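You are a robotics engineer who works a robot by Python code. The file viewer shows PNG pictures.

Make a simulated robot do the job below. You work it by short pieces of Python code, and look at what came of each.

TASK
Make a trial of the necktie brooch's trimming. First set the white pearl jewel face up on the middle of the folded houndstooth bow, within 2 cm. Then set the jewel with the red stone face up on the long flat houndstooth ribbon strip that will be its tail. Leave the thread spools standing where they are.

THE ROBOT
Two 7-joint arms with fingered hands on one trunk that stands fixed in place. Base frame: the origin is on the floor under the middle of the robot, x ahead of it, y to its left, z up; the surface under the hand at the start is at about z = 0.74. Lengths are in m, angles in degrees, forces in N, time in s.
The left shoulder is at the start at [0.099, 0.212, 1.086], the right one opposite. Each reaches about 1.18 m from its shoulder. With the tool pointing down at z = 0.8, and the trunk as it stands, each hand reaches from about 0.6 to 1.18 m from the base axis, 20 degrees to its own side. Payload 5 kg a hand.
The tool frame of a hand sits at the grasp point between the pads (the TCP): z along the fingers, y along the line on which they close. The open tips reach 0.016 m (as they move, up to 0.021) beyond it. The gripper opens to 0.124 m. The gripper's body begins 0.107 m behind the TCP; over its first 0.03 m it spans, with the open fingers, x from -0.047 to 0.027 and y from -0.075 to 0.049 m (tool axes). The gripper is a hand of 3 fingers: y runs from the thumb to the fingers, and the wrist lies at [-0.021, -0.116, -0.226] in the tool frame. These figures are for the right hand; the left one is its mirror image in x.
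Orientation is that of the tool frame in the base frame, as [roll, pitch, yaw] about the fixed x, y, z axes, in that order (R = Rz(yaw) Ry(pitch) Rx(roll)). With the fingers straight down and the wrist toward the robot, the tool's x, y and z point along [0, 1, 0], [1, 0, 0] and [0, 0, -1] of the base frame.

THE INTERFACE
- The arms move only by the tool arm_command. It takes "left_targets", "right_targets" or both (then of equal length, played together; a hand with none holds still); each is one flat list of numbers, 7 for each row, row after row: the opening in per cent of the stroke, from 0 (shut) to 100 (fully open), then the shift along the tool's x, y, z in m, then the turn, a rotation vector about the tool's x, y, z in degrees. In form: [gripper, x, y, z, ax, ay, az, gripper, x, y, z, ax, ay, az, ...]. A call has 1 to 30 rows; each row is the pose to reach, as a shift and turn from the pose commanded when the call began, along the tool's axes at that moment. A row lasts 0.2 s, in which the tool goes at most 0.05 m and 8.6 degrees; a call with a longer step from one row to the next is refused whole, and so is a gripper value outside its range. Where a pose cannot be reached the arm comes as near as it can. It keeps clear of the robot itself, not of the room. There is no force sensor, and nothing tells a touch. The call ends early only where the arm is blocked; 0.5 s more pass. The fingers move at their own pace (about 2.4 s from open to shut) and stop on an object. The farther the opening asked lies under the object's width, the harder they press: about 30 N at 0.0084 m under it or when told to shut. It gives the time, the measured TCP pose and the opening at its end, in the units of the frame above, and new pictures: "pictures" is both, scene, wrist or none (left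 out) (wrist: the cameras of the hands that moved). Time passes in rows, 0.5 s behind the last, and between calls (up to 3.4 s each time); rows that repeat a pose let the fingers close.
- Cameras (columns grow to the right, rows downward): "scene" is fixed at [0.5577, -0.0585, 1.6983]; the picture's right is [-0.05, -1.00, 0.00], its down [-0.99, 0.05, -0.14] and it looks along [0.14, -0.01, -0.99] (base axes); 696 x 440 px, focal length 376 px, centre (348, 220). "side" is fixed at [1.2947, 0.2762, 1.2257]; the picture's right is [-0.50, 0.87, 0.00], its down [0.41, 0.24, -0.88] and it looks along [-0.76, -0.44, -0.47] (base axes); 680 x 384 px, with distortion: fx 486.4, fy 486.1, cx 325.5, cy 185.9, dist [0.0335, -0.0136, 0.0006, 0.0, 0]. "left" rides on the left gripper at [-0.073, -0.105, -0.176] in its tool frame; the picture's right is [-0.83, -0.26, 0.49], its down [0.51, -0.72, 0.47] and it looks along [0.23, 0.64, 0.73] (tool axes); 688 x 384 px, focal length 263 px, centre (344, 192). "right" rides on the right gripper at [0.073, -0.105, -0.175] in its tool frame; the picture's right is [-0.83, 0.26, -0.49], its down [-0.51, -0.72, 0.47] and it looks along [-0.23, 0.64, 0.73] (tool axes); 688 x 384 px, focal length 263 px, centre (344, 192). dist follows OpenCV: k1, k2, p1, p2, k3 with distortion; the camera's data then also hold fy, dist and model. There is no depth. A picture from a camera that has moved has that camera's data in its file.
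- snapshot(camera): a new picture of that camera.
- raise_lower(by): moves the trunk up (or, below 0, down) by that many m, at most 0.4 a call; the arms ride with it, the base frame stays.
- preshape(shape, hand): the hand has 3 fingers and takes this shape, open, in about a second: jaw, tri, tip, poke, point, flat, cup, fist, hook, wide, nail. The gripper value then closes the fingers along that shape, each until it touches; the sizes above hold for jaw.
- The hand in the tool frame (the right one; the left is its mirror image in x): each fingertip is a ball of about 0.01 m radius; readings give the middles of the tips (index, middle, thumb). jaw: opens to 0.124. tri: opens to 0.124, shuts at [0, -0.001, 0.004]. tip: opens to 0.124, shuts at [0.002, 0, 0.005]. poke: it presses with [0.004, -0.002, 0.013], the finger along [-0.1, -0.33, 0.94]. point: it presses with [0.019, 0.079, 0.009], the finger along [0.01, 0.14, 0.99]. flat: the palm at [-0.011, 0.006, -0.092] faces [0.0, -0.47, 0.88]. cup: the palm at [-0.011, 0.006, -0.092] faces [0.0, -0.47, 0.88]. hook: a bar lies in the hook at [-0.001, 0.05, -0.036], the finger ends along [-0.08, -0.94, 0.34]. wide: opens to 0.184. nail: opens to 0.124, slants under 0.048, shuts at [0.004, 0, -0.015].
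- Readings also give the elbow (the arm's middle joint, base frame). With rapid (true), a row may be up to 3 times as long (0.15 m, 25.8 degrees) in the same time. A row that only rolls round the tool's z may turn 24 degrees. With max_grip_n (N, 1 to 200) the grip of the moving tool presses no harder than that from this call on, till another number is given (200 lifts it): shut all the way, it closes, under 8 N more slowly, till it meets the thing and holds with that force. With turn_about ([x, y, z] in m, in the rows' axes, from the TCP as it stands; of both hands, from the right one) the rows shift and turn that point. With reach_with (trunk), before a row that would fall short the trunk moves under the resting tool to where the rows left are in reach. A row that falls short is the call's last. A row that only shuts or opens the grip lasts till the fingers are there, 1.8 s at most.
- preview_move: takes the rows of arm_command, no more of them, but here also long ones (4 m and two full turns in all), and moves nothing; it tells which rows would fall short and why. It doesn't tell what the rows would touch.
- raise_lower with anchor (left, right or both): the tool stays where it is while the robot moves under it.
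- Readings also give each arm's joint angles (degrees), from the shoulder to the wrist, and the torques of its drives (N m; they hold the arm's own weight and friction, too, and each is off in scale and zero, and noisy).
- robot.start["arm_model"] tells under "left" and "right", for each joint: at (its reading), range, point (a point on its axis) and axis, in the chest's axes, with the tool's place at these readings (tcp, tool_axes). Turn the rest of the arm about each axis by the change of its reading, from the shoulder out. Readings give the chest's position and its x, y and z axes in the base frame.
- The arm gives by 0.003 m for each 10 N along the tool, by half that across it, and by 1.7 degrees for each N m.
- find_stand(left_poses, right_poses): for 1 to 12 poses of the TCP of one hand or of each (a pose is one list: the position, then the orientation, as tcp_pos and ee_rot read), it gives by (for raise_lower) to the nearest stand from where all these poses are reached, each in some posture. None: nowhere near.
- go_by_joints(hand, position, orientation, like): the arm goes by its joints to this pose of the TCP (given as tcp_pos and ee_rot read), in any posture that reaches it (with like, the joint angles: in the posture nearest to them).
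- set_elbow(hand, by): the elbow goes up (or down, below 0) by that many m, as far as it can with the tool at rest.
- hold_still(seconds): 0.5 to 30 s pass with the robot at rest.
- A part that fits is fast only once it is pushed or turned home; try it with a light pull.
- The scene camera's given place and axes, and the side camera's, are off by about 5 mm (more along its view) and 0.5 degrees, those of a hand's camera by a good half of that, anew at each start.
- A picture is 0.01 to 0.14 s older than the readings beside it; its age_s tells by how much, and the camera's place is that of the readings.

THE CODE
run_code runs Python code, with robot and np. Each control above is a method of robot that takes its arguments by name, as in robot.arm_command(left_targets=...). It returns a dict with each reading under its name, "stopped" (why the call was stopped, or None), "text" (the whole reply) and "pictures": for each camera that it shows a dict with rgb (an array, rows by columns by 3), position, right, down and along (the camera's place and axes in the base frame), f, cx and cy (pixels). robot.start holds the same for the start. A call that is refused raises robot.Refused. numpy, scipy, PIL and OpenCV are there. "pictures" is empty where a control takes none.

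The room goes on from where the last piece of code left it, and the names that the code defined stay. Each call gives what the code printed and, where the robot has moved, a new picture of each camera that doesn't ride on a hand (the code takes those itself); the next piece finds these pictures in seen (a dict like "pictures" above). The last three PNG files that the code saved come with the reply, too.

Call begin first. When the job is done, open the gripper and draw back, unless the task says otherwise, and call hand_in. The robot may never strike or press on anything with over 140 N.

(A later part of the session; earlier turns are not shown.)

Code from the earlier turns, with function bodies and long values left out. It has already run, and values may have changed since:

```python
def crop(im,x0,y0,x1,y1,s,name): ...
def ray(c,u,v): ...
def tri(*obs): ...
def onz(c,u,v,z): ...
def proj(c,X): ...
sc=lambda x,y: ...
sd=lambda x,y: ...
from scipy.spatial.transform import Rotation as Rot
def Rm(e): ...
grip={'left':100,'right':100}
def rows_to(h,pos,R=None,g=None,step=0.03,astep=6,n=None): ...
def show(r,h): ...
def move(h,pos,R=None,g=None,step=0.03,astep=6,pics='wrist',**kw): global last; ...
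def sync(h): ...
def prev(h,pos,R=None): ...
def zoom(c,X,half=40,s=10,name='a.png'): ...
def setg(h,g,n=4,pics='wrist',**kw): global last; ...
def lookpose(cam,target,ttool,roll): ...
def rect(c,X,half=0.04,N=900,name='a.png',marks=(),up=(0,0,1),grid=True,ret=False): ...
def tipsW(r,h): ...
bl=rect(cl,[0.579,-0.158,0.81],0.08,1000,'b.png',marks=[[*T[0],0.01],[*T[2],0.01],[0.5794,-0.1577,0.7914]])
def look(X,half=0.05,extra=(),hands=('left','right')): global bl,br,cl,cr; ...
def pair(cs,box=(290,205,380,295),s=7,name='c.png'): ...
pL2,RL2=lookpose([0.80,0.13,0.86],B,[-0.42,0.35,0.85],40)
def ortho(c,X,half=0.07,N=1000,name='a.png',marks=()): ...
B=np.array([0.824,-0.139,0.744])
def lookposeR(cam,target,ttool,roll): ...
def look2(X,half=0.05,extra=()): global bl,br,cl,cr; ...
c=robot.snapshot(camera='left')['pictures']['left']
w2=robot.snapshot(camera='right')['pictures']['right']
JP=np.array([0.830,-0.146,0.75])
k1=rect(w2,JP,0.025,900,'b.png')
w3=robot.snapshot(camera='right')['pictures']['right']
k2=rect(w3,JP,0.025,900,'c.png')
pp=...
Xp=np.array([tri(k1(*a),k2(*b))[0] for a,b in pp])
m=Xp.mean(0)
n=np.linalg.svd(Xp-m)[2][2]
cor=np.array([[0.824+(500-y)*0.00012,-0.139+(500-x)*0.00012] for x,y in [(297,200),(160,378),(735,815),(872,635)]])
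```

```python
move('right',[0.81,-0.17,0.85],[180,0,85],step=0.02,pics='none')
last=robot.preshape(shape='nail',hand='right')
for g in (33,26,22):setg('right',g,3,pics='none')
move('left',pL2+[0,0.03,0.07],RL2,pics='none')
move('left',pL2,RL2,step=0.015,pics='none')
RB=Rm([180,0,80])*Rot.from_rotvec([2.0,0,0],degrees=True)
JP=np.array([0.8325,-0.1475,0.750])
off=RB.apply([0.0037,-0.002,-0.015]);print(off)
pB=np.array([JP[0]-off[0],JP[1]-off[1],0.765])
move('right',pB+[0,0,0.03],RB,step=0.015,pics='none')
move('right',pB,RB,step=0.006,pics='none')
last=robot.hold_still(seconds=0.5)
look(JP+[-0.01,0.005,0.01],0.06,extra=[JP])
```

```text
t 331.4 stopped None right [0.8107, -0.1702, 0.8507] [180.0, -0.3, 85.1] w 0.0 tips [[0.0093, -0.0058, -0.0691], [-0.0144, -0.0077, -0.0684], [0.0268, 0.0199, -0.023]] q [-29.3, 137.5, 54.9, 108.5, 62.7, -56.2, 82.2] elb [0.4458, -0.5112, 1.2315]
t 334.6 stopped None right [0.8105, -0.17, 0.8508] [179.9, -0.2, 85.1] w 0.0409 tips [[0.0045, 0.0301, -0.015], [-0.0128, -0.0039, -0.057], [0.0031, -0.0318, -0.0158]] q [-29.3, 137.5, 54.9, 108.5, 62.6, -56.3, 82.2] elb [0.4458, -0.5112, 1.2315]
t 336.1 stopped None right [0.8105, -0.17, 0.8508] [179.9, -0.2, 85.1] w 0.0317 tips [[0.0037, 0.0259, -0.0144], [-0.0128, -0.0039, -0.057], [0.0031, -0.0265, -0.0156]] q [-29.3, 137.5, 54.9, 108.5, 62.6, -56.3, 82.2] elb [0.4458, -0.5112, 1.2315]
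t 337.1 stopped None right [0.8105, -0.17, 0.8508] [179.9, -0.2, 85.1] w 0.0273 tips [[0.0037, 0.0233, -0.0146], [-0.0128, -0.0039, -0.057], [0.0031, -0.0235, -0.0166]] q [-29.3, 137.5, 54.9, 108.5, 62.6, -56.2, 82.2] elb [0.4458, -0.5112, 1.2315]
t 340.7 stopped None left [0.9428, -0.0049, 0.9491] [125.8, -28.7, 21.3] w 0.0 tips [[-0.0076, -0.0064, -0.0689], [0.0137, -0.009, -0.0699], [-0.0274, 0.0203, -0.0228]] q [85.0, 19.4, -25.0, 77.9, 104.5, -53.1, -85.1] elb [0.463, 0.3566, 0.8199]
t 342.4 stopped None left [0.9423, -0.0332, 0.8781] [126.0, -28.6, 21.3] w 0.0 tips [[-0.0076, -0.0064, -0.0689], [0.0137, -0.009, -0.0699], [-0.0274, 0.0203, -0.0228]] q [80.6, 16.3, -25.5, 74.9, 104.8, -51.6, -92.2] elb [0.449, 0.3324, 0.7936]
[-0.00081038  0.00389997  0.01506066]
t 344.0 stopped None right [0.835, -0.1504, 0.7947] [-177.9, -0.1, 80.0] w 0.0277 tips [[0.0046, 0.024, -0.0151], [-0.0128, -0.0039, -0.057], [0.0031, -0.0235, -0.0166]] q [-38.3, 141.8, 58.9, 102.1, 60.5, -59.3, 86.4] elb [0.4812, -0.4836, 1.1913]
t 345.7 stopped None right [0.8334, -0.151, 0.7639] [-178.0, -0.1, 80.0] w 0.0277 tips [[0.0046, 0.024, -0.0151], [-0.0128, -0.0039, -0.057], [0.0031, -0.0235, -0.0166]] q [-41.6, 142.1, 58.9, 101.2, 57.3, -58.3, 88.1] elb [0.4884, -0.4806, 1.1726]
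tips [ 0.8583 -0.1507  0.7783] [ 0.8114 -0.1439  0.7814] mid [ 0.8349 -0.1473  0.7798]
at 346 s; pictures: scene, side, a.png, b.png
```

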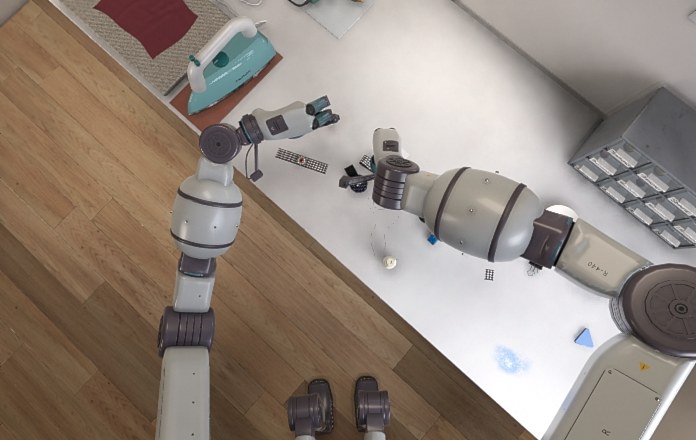

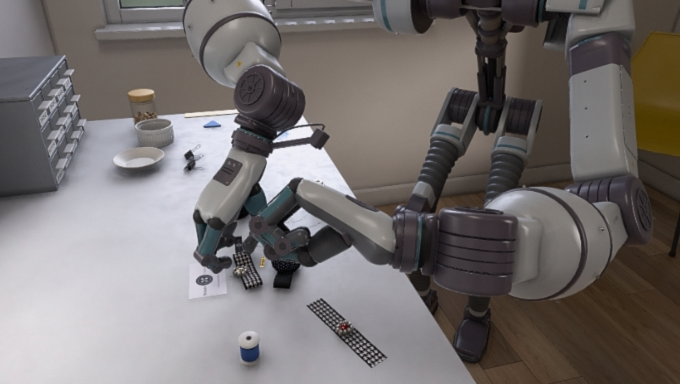

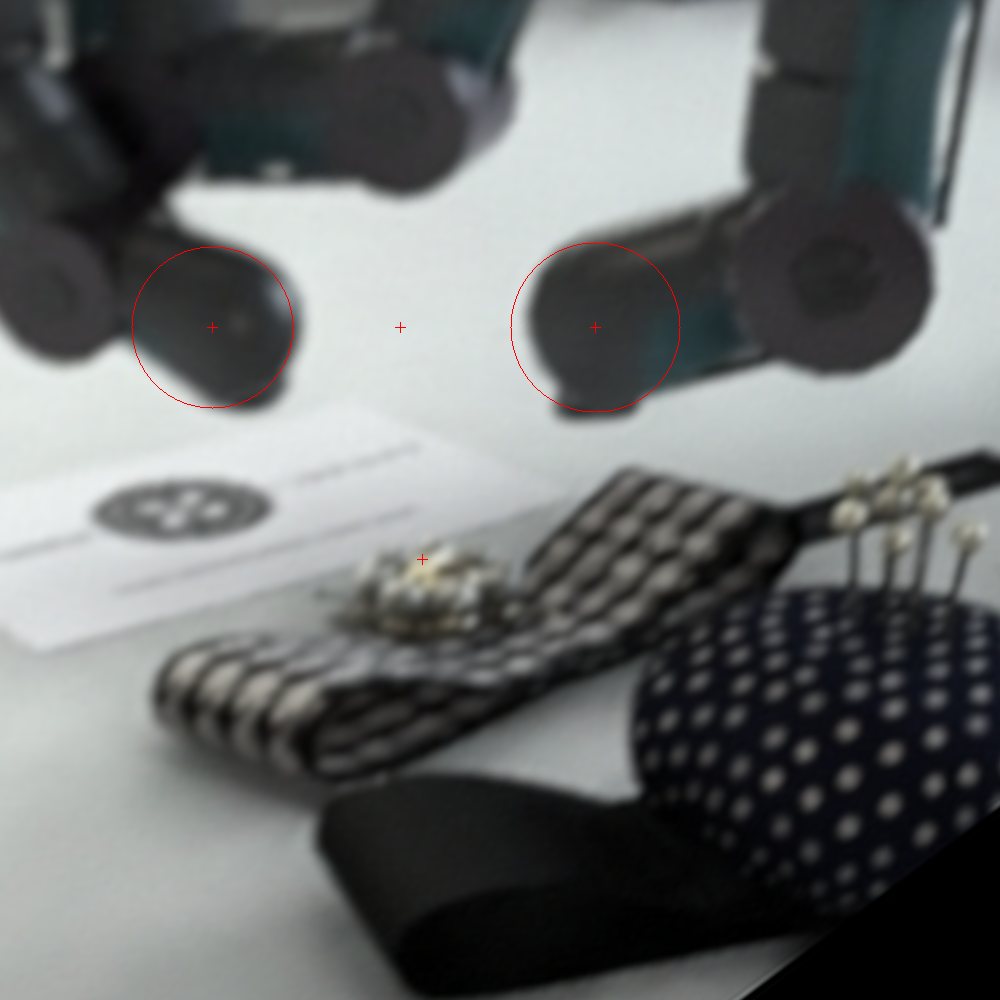

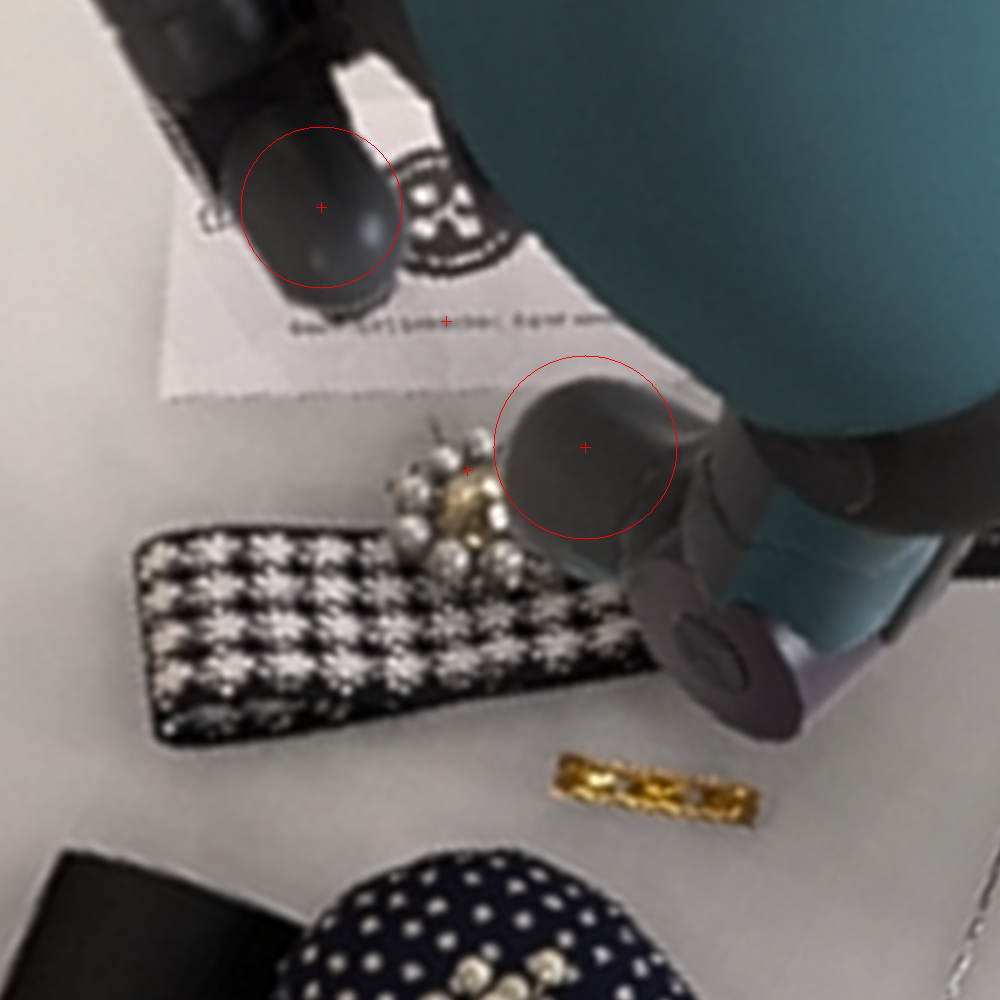

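```python
th=tri(bl(612,328),br(597,470));ix=tri(bl(228,325),br(330,225));j=tri(bl(433,585),br(473,512))
print(th,ix,j,'mid-j',(th[0]+ix[0])/2-j[0])
print('knuckle face',tri(bl(835,277),br(712,650)))
print('cushion edge',[onz(*br(*p),0.757) for p in [(480,850),(600,885),(680,980)]])
print('bow dip near edge',tri(bl(500,690),br(480,685)),'card',tri(bl(45,652),br(162,398)))
```

```text
(array([ 0.8091, -0.1426,  0.7816]), [0.0004, 0.0004]) (array([ 0.8558, -0.1493,  0.7789]), [0.0004, 0.0004]) (array([ 0.8301, -0.1448,  0.7473]), [0.001, 0.001]) mid-j [ 0.00235 -0.00115  0.03295]
knuckle face (array([ 0.7843, -0.1292,  0.7918]), [0.0004, 0.0004])
cushion edge [array([ 0.7958, -0.1091,  0.757 ]), array([ 0.7835, -0.1147,  0.757 ]), array([ 0.7706, -0.1124,  0.757 ])]
bow dip near edge (array([ 0.8183, -0.1305,  0.7393]), [0.0035, 0.0035]) card (array([ 0.8759, -0.1323,  0.7422]), [0.0008, 0.0008])
at 346 s; pictures: none, as the robot has not moved
```

```python
mid=pB+off+[-0.002,0.0011,0]
RB=Rm([180,0,73])*Rot.from_rotvec([1.5,0,0],degrees=True)
off=RB.apply([0.0037,-0.002,-0.015]);pB=mid-off;print(pB)
move('right',pB,RB,step=0.006,astep=3,pics='none')
move('right',pB+[0,0,-0.021],RB,step=0.004,pics='none')
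last=robot.hold_still(seconds=0.5);show(last,'right')
JP=np.array([0.830,-0.145,0.748])
look(JP+[-0.003,0.002,0.002],0.045,extra=[JP])
```

```text
[ 0.83095468 -0.15040807  0.76501345]
t 347.2 stopped None right [0.8327, -0.1501, 0.7652] [-178.5, 0.0, 73.0] w 0.0277 tips [[0.0046, 0.024, -0.0151], [-0.0128, -0.0039, -0.057], [0.0031, -0.0235, -0.0166]] q [-41.7, 143.4, 59.0, 101.5, 56.7, -63.2, 95.4] elb [0.4944, -0.4715, 1.1719]
t 348.6 stopped None right [0.8313, -0.1484, 0.7443] [-178.3, 0.2, 73.2] w 0.0277 tips [[0.0046, 0.024, -0.0151], [-0.0128, -0.0039, -0.057], [0.0031, -0.0235, -0.0166]] q [-43.2, 143.9, 58.3, 100.9, 55.2, -62.3, 96.6] elb [0.4978, -0.4703, 1.1647]
t 349.1 stopped None right [0.8313, -0.1484, 0.7447] [-178.5, 0.1, 73.0] w 0.0277 tips [[0.0046, 0.024, -0.0151], [-0.0128, -0.0039, -0.057], [0.0031, -0.0235, -0.0166]] q [-43.1, 143.9, 58.3, 100.9, 55.2, -62.3, 96.6] elb [0.4978, -0.4703, 1.1647]
tips [ 0.856  -0.1511  0.7592] [ 0.8102 -0.1387  0.7619] mid [ 0.8331 -0.1449  0.7605]
at 349 s; pictures: scene, side, a.png, b.png
```

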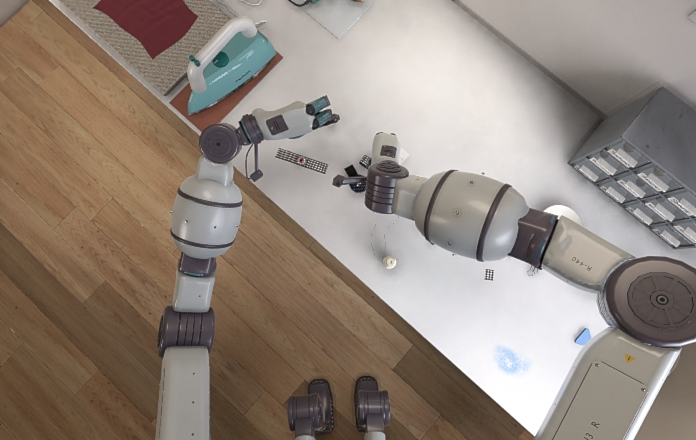

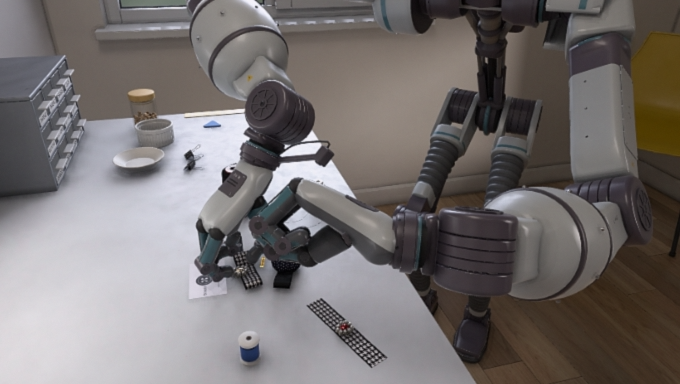

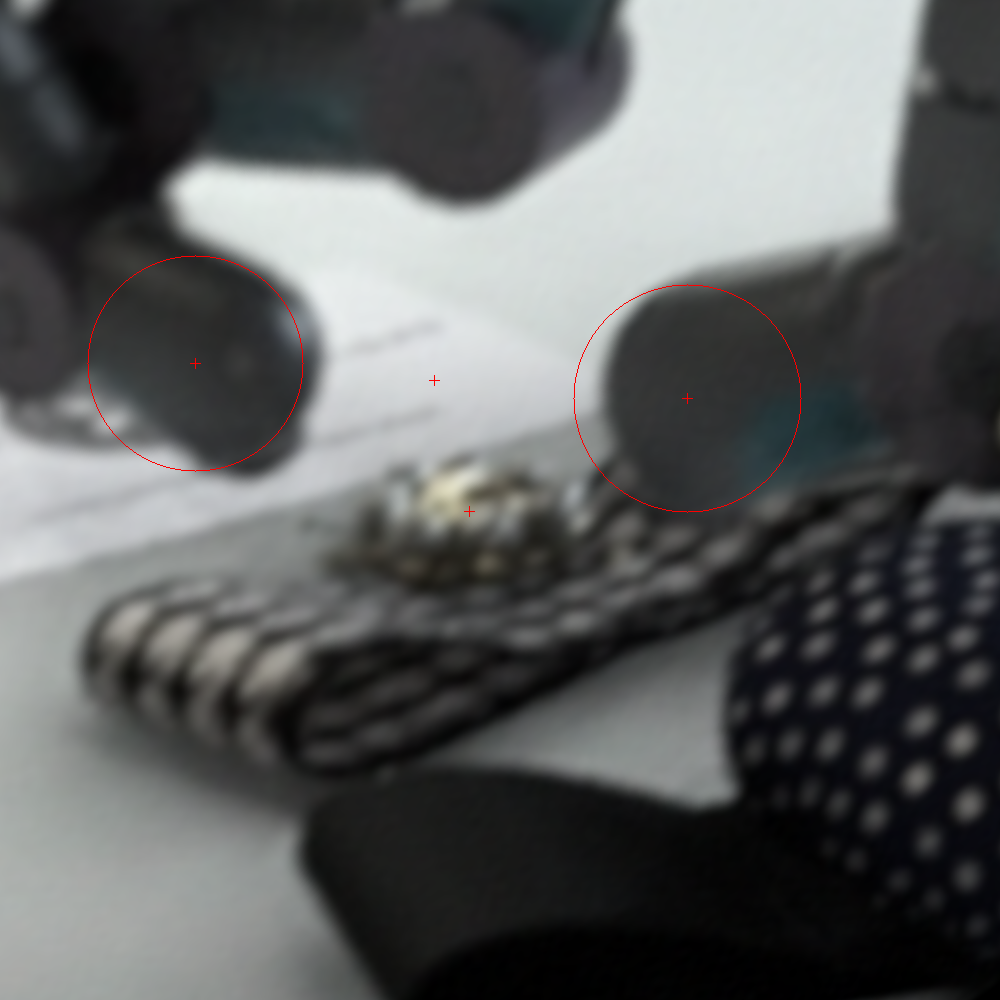

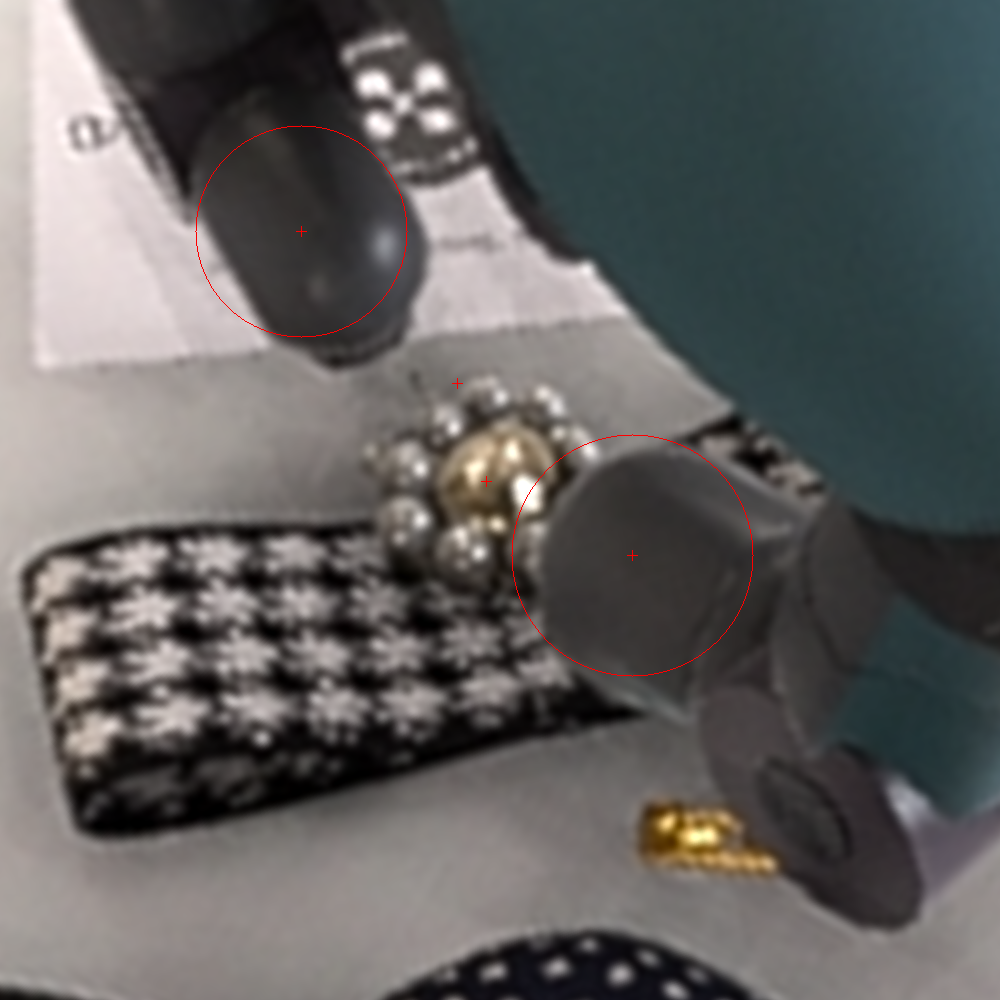

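```python
th=tri(bl(712,392),br(655,565));ix=tri(bl(225,360),br(330,250));j=tri(bl(472,512),br(493,475))
print(th,ix,j,'mid-j',(th[0]+ix[0])/2-j[0])
print('card',tri(bl(0,582),br(40,366)))
```

```text
(array([ 0.808 , -0.1386,  0.7626]), [0.0001, 0.0001]) (array([ 0.8528, -0.151 ,  0.7594]), [0.0005, 0.0005]) (array([ 0.83  , -0.1461,  0.7475]), [0.0001, 0.0001]) mid-j [0.0004 0.0013 0.0135]
card (array([ 0.8714, -0.1307,  0.7462]), [0.0015, 0.0015])
at 349 s; pictures: none, as the robot has not moved
```

```python
pB2=pB+[0,-0.001,-0.027]
move('right',pB2,RB,step=0.0015,pics='none')
last=robot.hold_still(seconds=0.5);show(last,'right')
look(JP+[-0.003,0.002,0.002],0.045)
```

```text
t 350.4 stopped None right [0.8303, -0.1511, 0.7382] [-178.5, 0.1, 73.0] w 0.0277 tips [[0.0046, 0.024, -0.0151], [-0.0128, -0.0039, -0.057], [0.0031, -0.0235, -0.0166]] q [-43.6, 143.9, 58.0, 100.7, 54.6, -62.0, 96.9] elb [0.4973, -0.47, 1.1572]
t 351.1 stopped None right [0.8303, -0.151, 0.7383] [-178.5, 0.1, 73.0] w 0.0277 tips [[0.0046, 0.024, -0.0151], [-0.0128, -0.0039, -0.057], [0.0031, -0.0235, -0.0166]] q [-43.6, 143.9, 58.1, 100.7, 54.6, -61.9, 96.9] elb [0.4948, -0.4709, 1.158]
tips [ 0.855  -0.1537  0.7528] [ 0.8092 -0.1413  0.7555] mid [ 0.8321 -0.1475  0.7541]
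at 352 s; pictures: scene, side, a.png, b.png
```

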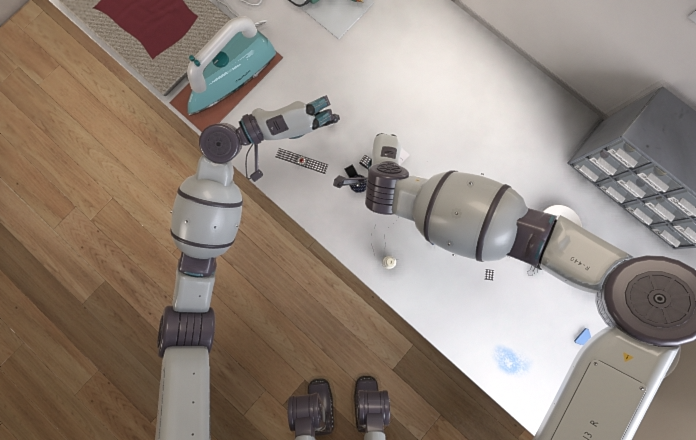

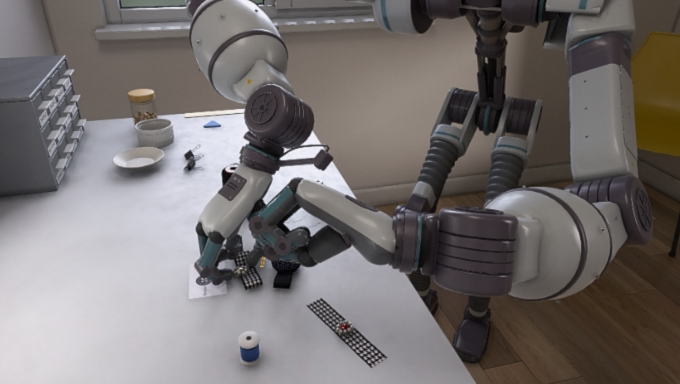

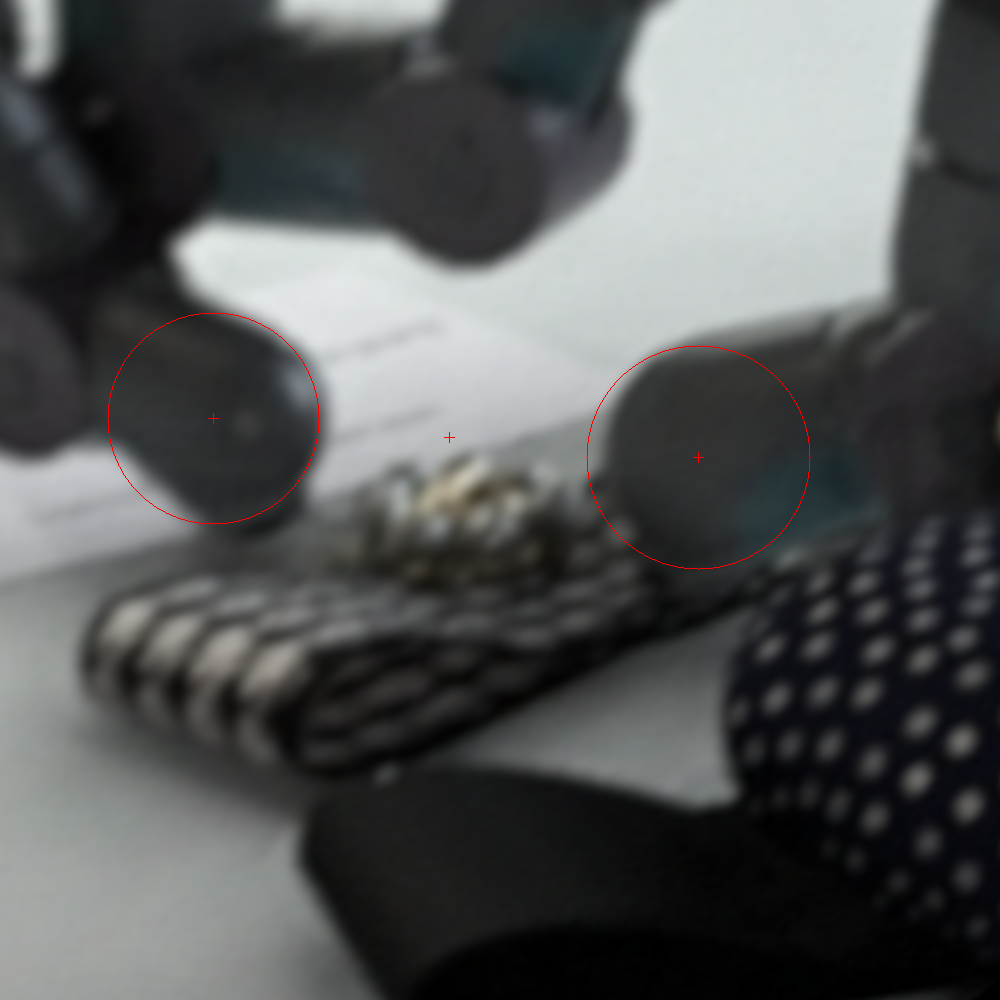

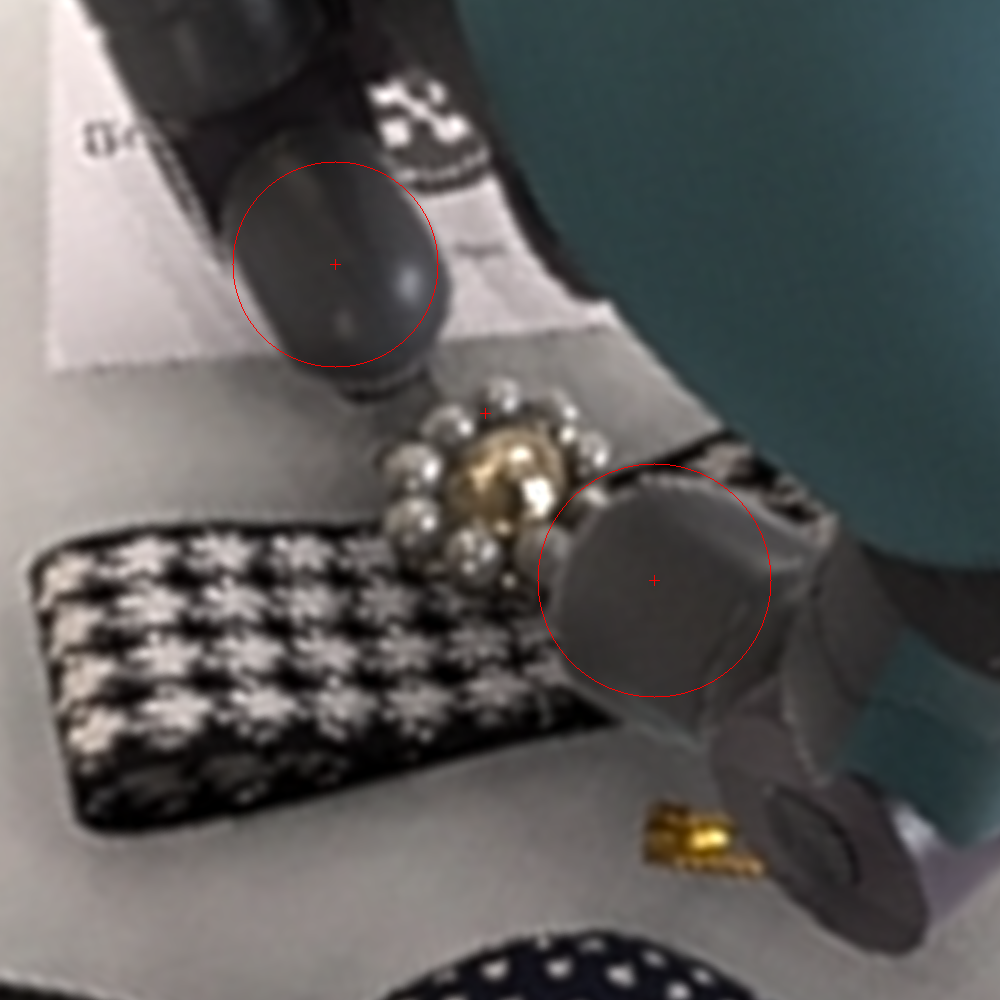

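```python
pB2=pB2+[0,0,-0.0007]
move('right',pB2,RB,step=0.0015,pics='none')
setg('right',0,8,pics='none',max_grip_n=4)
last=robot.hold_still(seconds=1.0);show(last,'right')
cr0=robot.snapshot(camera='right')['pictures']['right'];rect(cr0,JP+[-0.003,0.002,0.002],0.045,1000,'c.png')
move('right',pB2+[0,0,0.004],RB,step=0.0008,pics='none')
last=robot.hold_still(seconds=0.5);show(last,'right')
look(JP+[-0.003,0.002,0.002],0.045)
```

```text
t 356.4 stopped None right [0.8301, -0.1514, 0.7369] [-178.5, 0.1, 73.0] w 0.0277 tips [[0.0046, 0.024, -0.0151], [-0.0128, -0.0039, -0.057], [0.0031, -0.0235, -0.0166]] q [-43.7, 144.0, 58.0, 100.7, 54.6, -61.9, 96.9] elb [0.4967, -0.4687, 1.1604]
t 359.0 stopped None right [0.8301, -0.1514, 0.7373] [-178.5, 0.0, 73.0] w 0.0144 tips [[0.0049, 0.0158, -0.0142], [-0.0131, -0.0041, -0.0664], [0.0026, -0.0196, -0.0172]] q [-43.6, 143.9, 58.0, 100.7, 54.6, -61.9, 96.9] elb [0.4967, -0.4687, 1.1604]
t 360.0 stopped None right [0.8301, -0.1514, 0.7373] [-178.5, 0.0, 73.0] w 0.0144 tips [[0.0049, 0.0158, -0.0142], [-0.0131, -0.0041, -0.0664], [0.0026, -0.0196, -0.0172]] q [-43.6, 143.9, 58.0, 100.7, 54.6, -61.9, 96.9] elb [0.4967, -0.4687, 1.1604]
t 361.4 stopped None right [0.8314, -0.1512, 0.7418] [-178.5, 0.0, 73.0] w 0.0143 tips [[0.0049, 0.0158, -0.0142], [-0.0131, -0.0041, -0.0664], [0.0026, -0.0196, -0.0172]] q [-43.3, 143.9, 58.1, 100.8, 54.9, -62.0, 96.7] elb [0.4956, -0.4671, 1.163]
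t 362.0 stopped None right [0.8312, -0.1513, 0.7417] [-178.5, 0.1, 73.0] w 0.0143 tips [[0.0049, 0.0158, -0.0142], [-0.0131, -0.0041, -0.0664], [0.0026, -0.0196, -0.0172]] q [-43.3, 143.9, 58.1, 100.8, 54.9, -62.0, 96.7] elb [0.4956, -0.4671, 1.163]
tips [ 0.8481 -0.1513  0.7555] [ 0.8137 -0.1432  0.7594] mid [ 0.8309 -0.1473  0.7574]
at 362 s; pictures: scene, side, c.png, a.png, b.png
```

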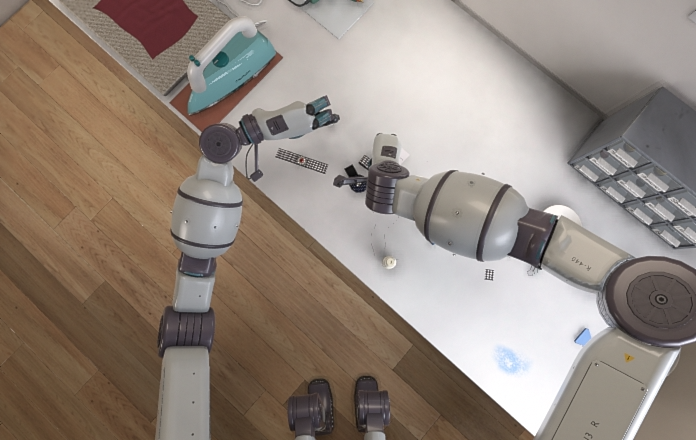

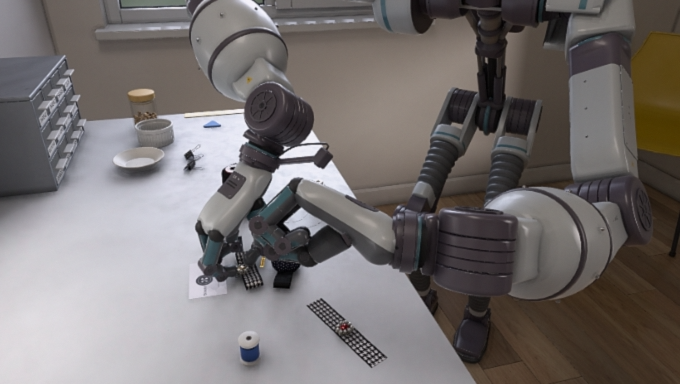

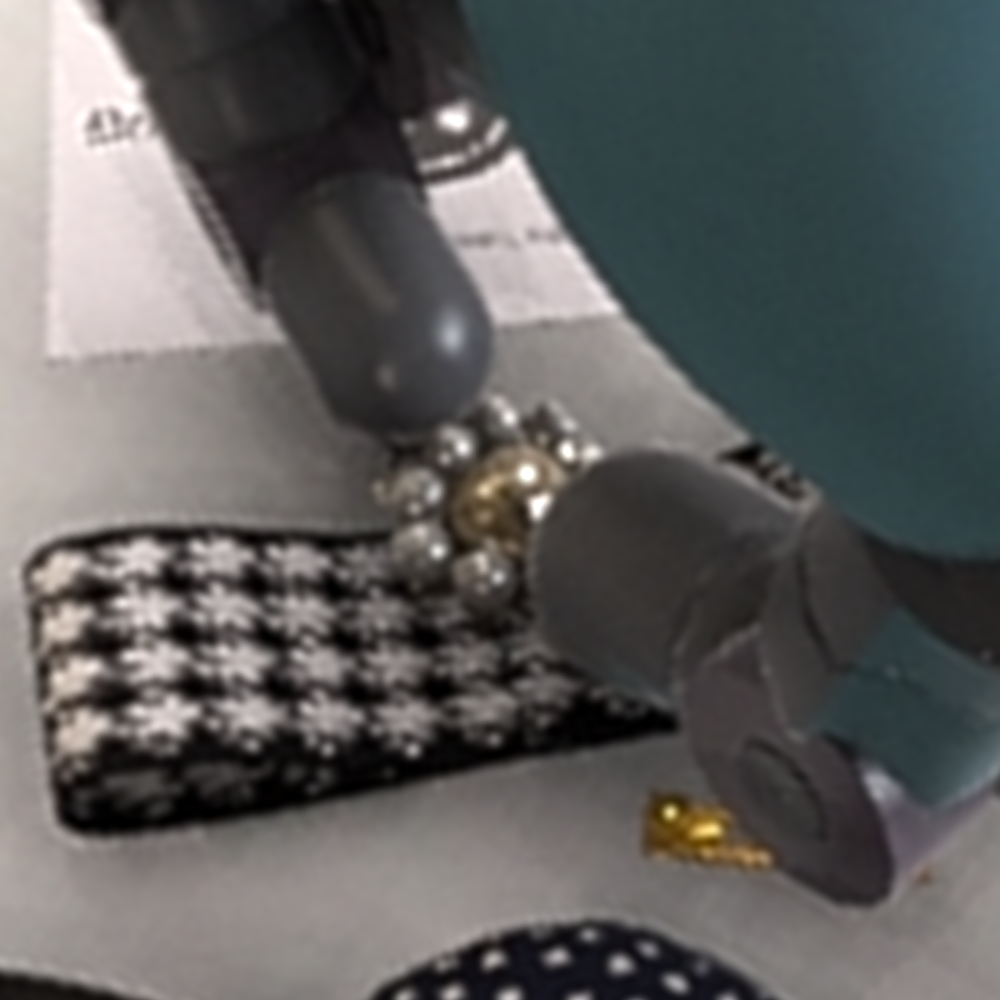

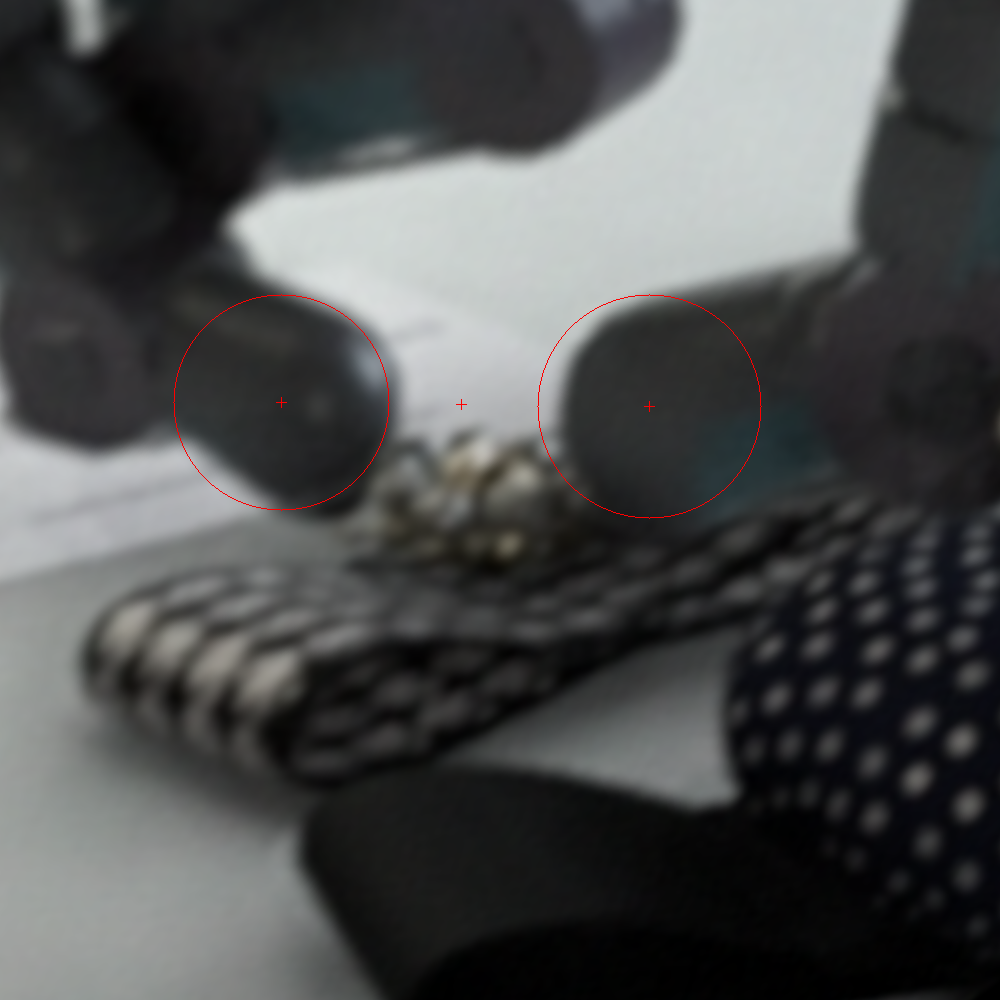

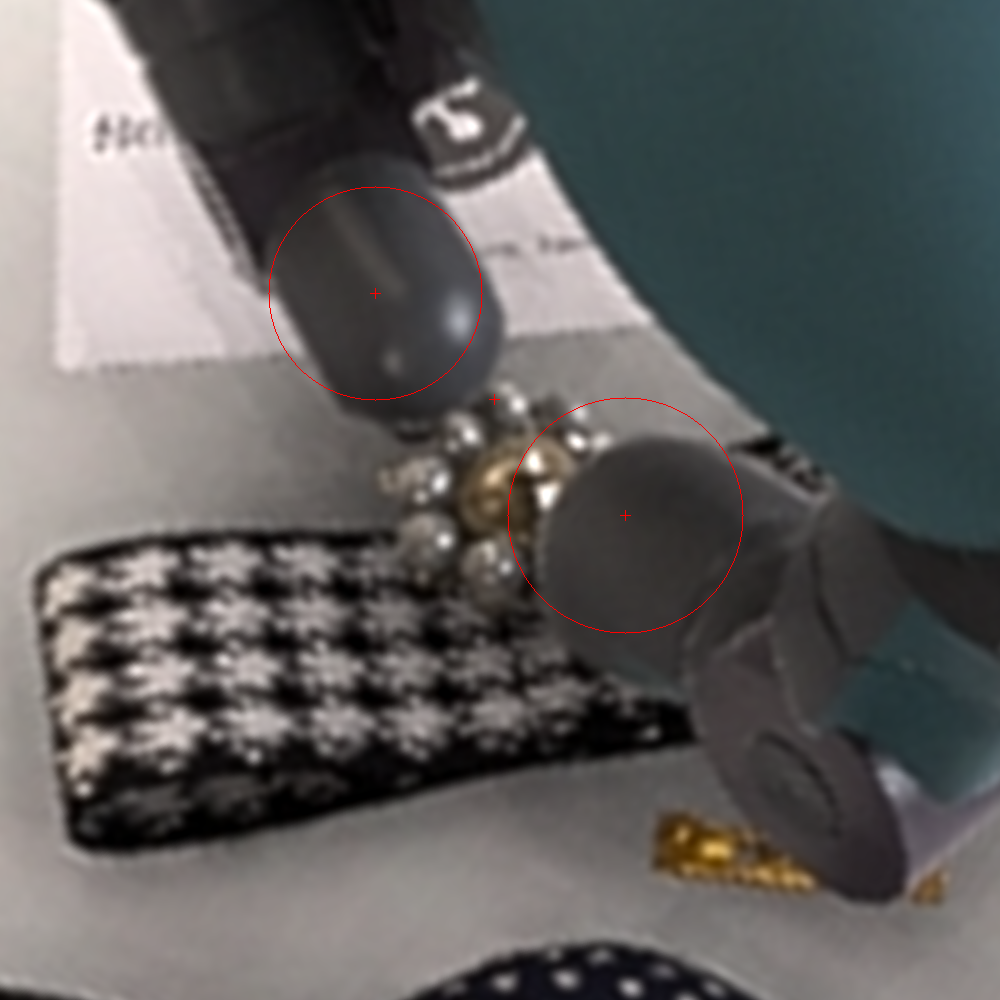

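```python
move('right',pB2+[0,0,0.008],RB,step=0.002,pics='none')
offg=np.array([0.0037,-0.002,-0.0157])
mid=pB2+RB.apply(offg)+[-0.0075,0.006,0]
RB2=Rm([180,0,82])*Rot.from_rotvec([0.5,0,0],degrees=True)
pB3=mid-RB2.apply(offg);print(pB3)
move('right',pB3+[0,0,0.008],RB2,step=0.003,astep=2,pics='none')
last=robot.hold_still(seconds=0.5);show(last,'right')
look(B+[0,0,0.005],0.055)
```

```text
t 362.9 stopped None right [0.8312, -0.1507, 0.7452] [-178.5, 0.0, 73.0] w 0.0144 tips [[0.0049, 0.0158, -0.0142], [-0.0131, -0.0041, -0.0664], [0.0026, -0.0196, -0.0172]] q [-43.0, 143.8, 58.1, 100.9, 55.2, -62.1, 96.5] elb [0.4932, -0.4703, 1.1667]
[ 0.82434737 -0.14532862  0.73734357]
t 364.5 stopped None right [0.8248, -0.1437, 0.7454] [-179.7, -0.1, 82.0] w 0.0144 tips [[0.0049, 0.0158, -0.0142], [-0.0131, -0.0041, -0.0664], [0.0026, -0.0196, -0.0172]] q [-41.9, 142.2, 57.2, 103.3, 52.7, -57.0, 91.2] elb [0.4886, -0.4802, 1.1653]
t 365.0 stopped None right [0.8249, -0.1438, 0.7454] [-179.6, -0.2, 81.7] w 0.0144 tips [[0.0049, 0.0158, -0.0142], [-0.0131, -0.0041, -0.0664], [0.0026, -0.0196, -0.0172]] q [-41.9, 142.2, 57.2, 103.3, 52.7, -57.0, 91.2] elb [0.4886, -0.4802, 1.1653]
tips [ 0.8413 -0.1413  0.7595] [ 0.806  -0.1385  0.7627] mid [ 0.8237 -0.1399  0.7611]
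at 365 s; pictures: scene, side, a.png, b.png
```

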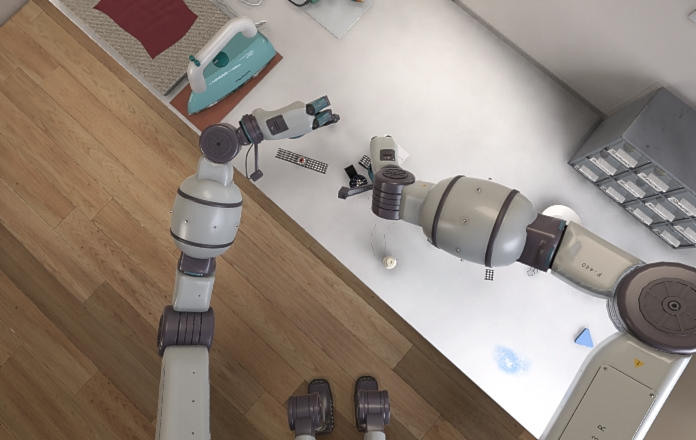

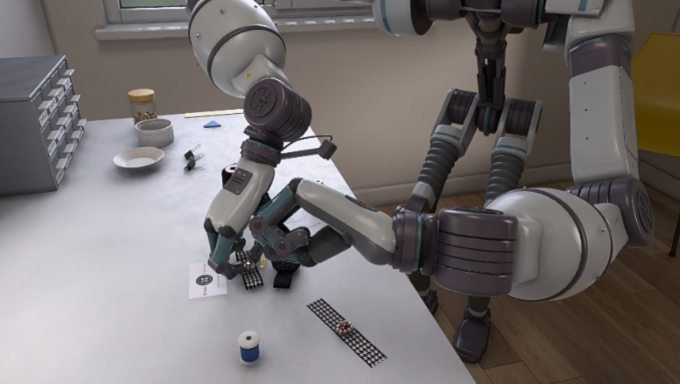

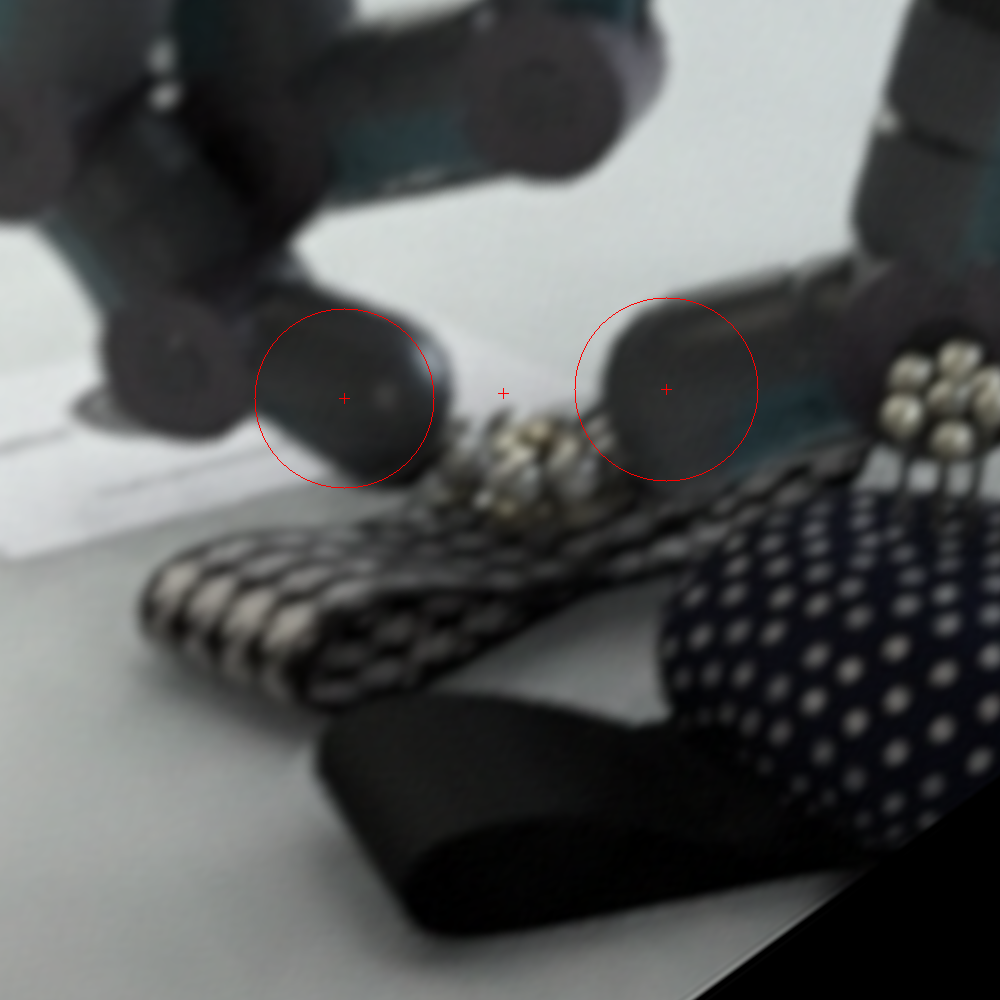

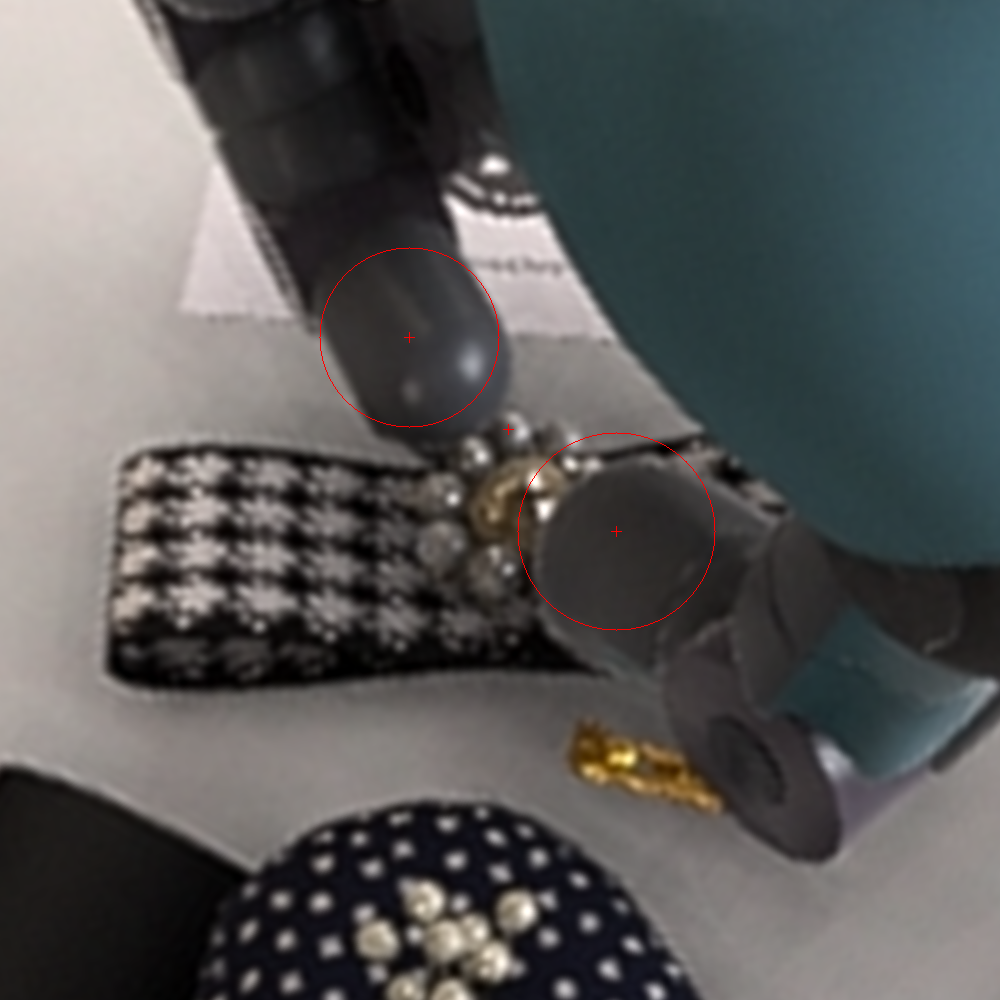

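```python
pB4=pB3+[-0.0008,0.0004,0.003]
move('right',pB4,RB2,step=0.001,pics='none')
last=robot.hold_still(seconds=0.5);show(last,'right')
cr0=robot.snapshot(camera='right')['pictures']['right'];rect(cr0,B+[0,0,0.005],0.055,1000,'c.png')
last=robot.arm_command(right_targets=[x for g in (16,20,24,24) for x in (g,0,0,0,0,0,0)],pictures='none');grip['right']=24;show(last,'right')
look(B+[0,0,0.005],0.055)
```

```text
t 366.5 stopped None right [0.8242, -0.1431, 0.7397] [-179.6, -0.2, 81.7] w 0.0144 tips [[0.0049, 0.0158, -0.0142], [-0.0131, -0.0041, -0.0664], [0.0026, -0.0196, -0.0172]] q [-42.3, 142.3, 57.0, 103.2, 52.2, -56.9, 91.7] elb [0.4908, -0.479, 1.1614]
t 367.0 stopped None right [0.8241, -0.1431, 0.7397] [-179.6, -0.2, 81.7] w 0.0144 tips [[0.0049, 0.0158, -0.0142], [-0.0131, -0.0041, -0.0664], [0.0026, -0.0196, -0.0172]] q [-42.3, 142.3, 57.0, 103.2, 52.3, -56.9, 91.7] elb [0.4908, -0.479, 1.1614]
t 369.0 stopped None right [0.8242, -0.1431, 0.7397] [-179.6, -0.2, 81.7] w 0.0298 tips [[0.004, 0.0251, -0.0144], [-0.0126, -0.0045, -0.0572], [0.0033, -0.0261, -0.017]] q [-42.3, 142.3, 57.0, 103.2, 52.3, -56.9, 91.7] elb [0.4908, -0.479, 1.1614]
tips [ 0.8497 -0.1428  0.7539] [ 0.799  -0.1361  0.7569] mid [ 0.8243 -0.1395  0.7554]
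at 369 s; pictures: scene, side, c.png, a.png, b.png
```

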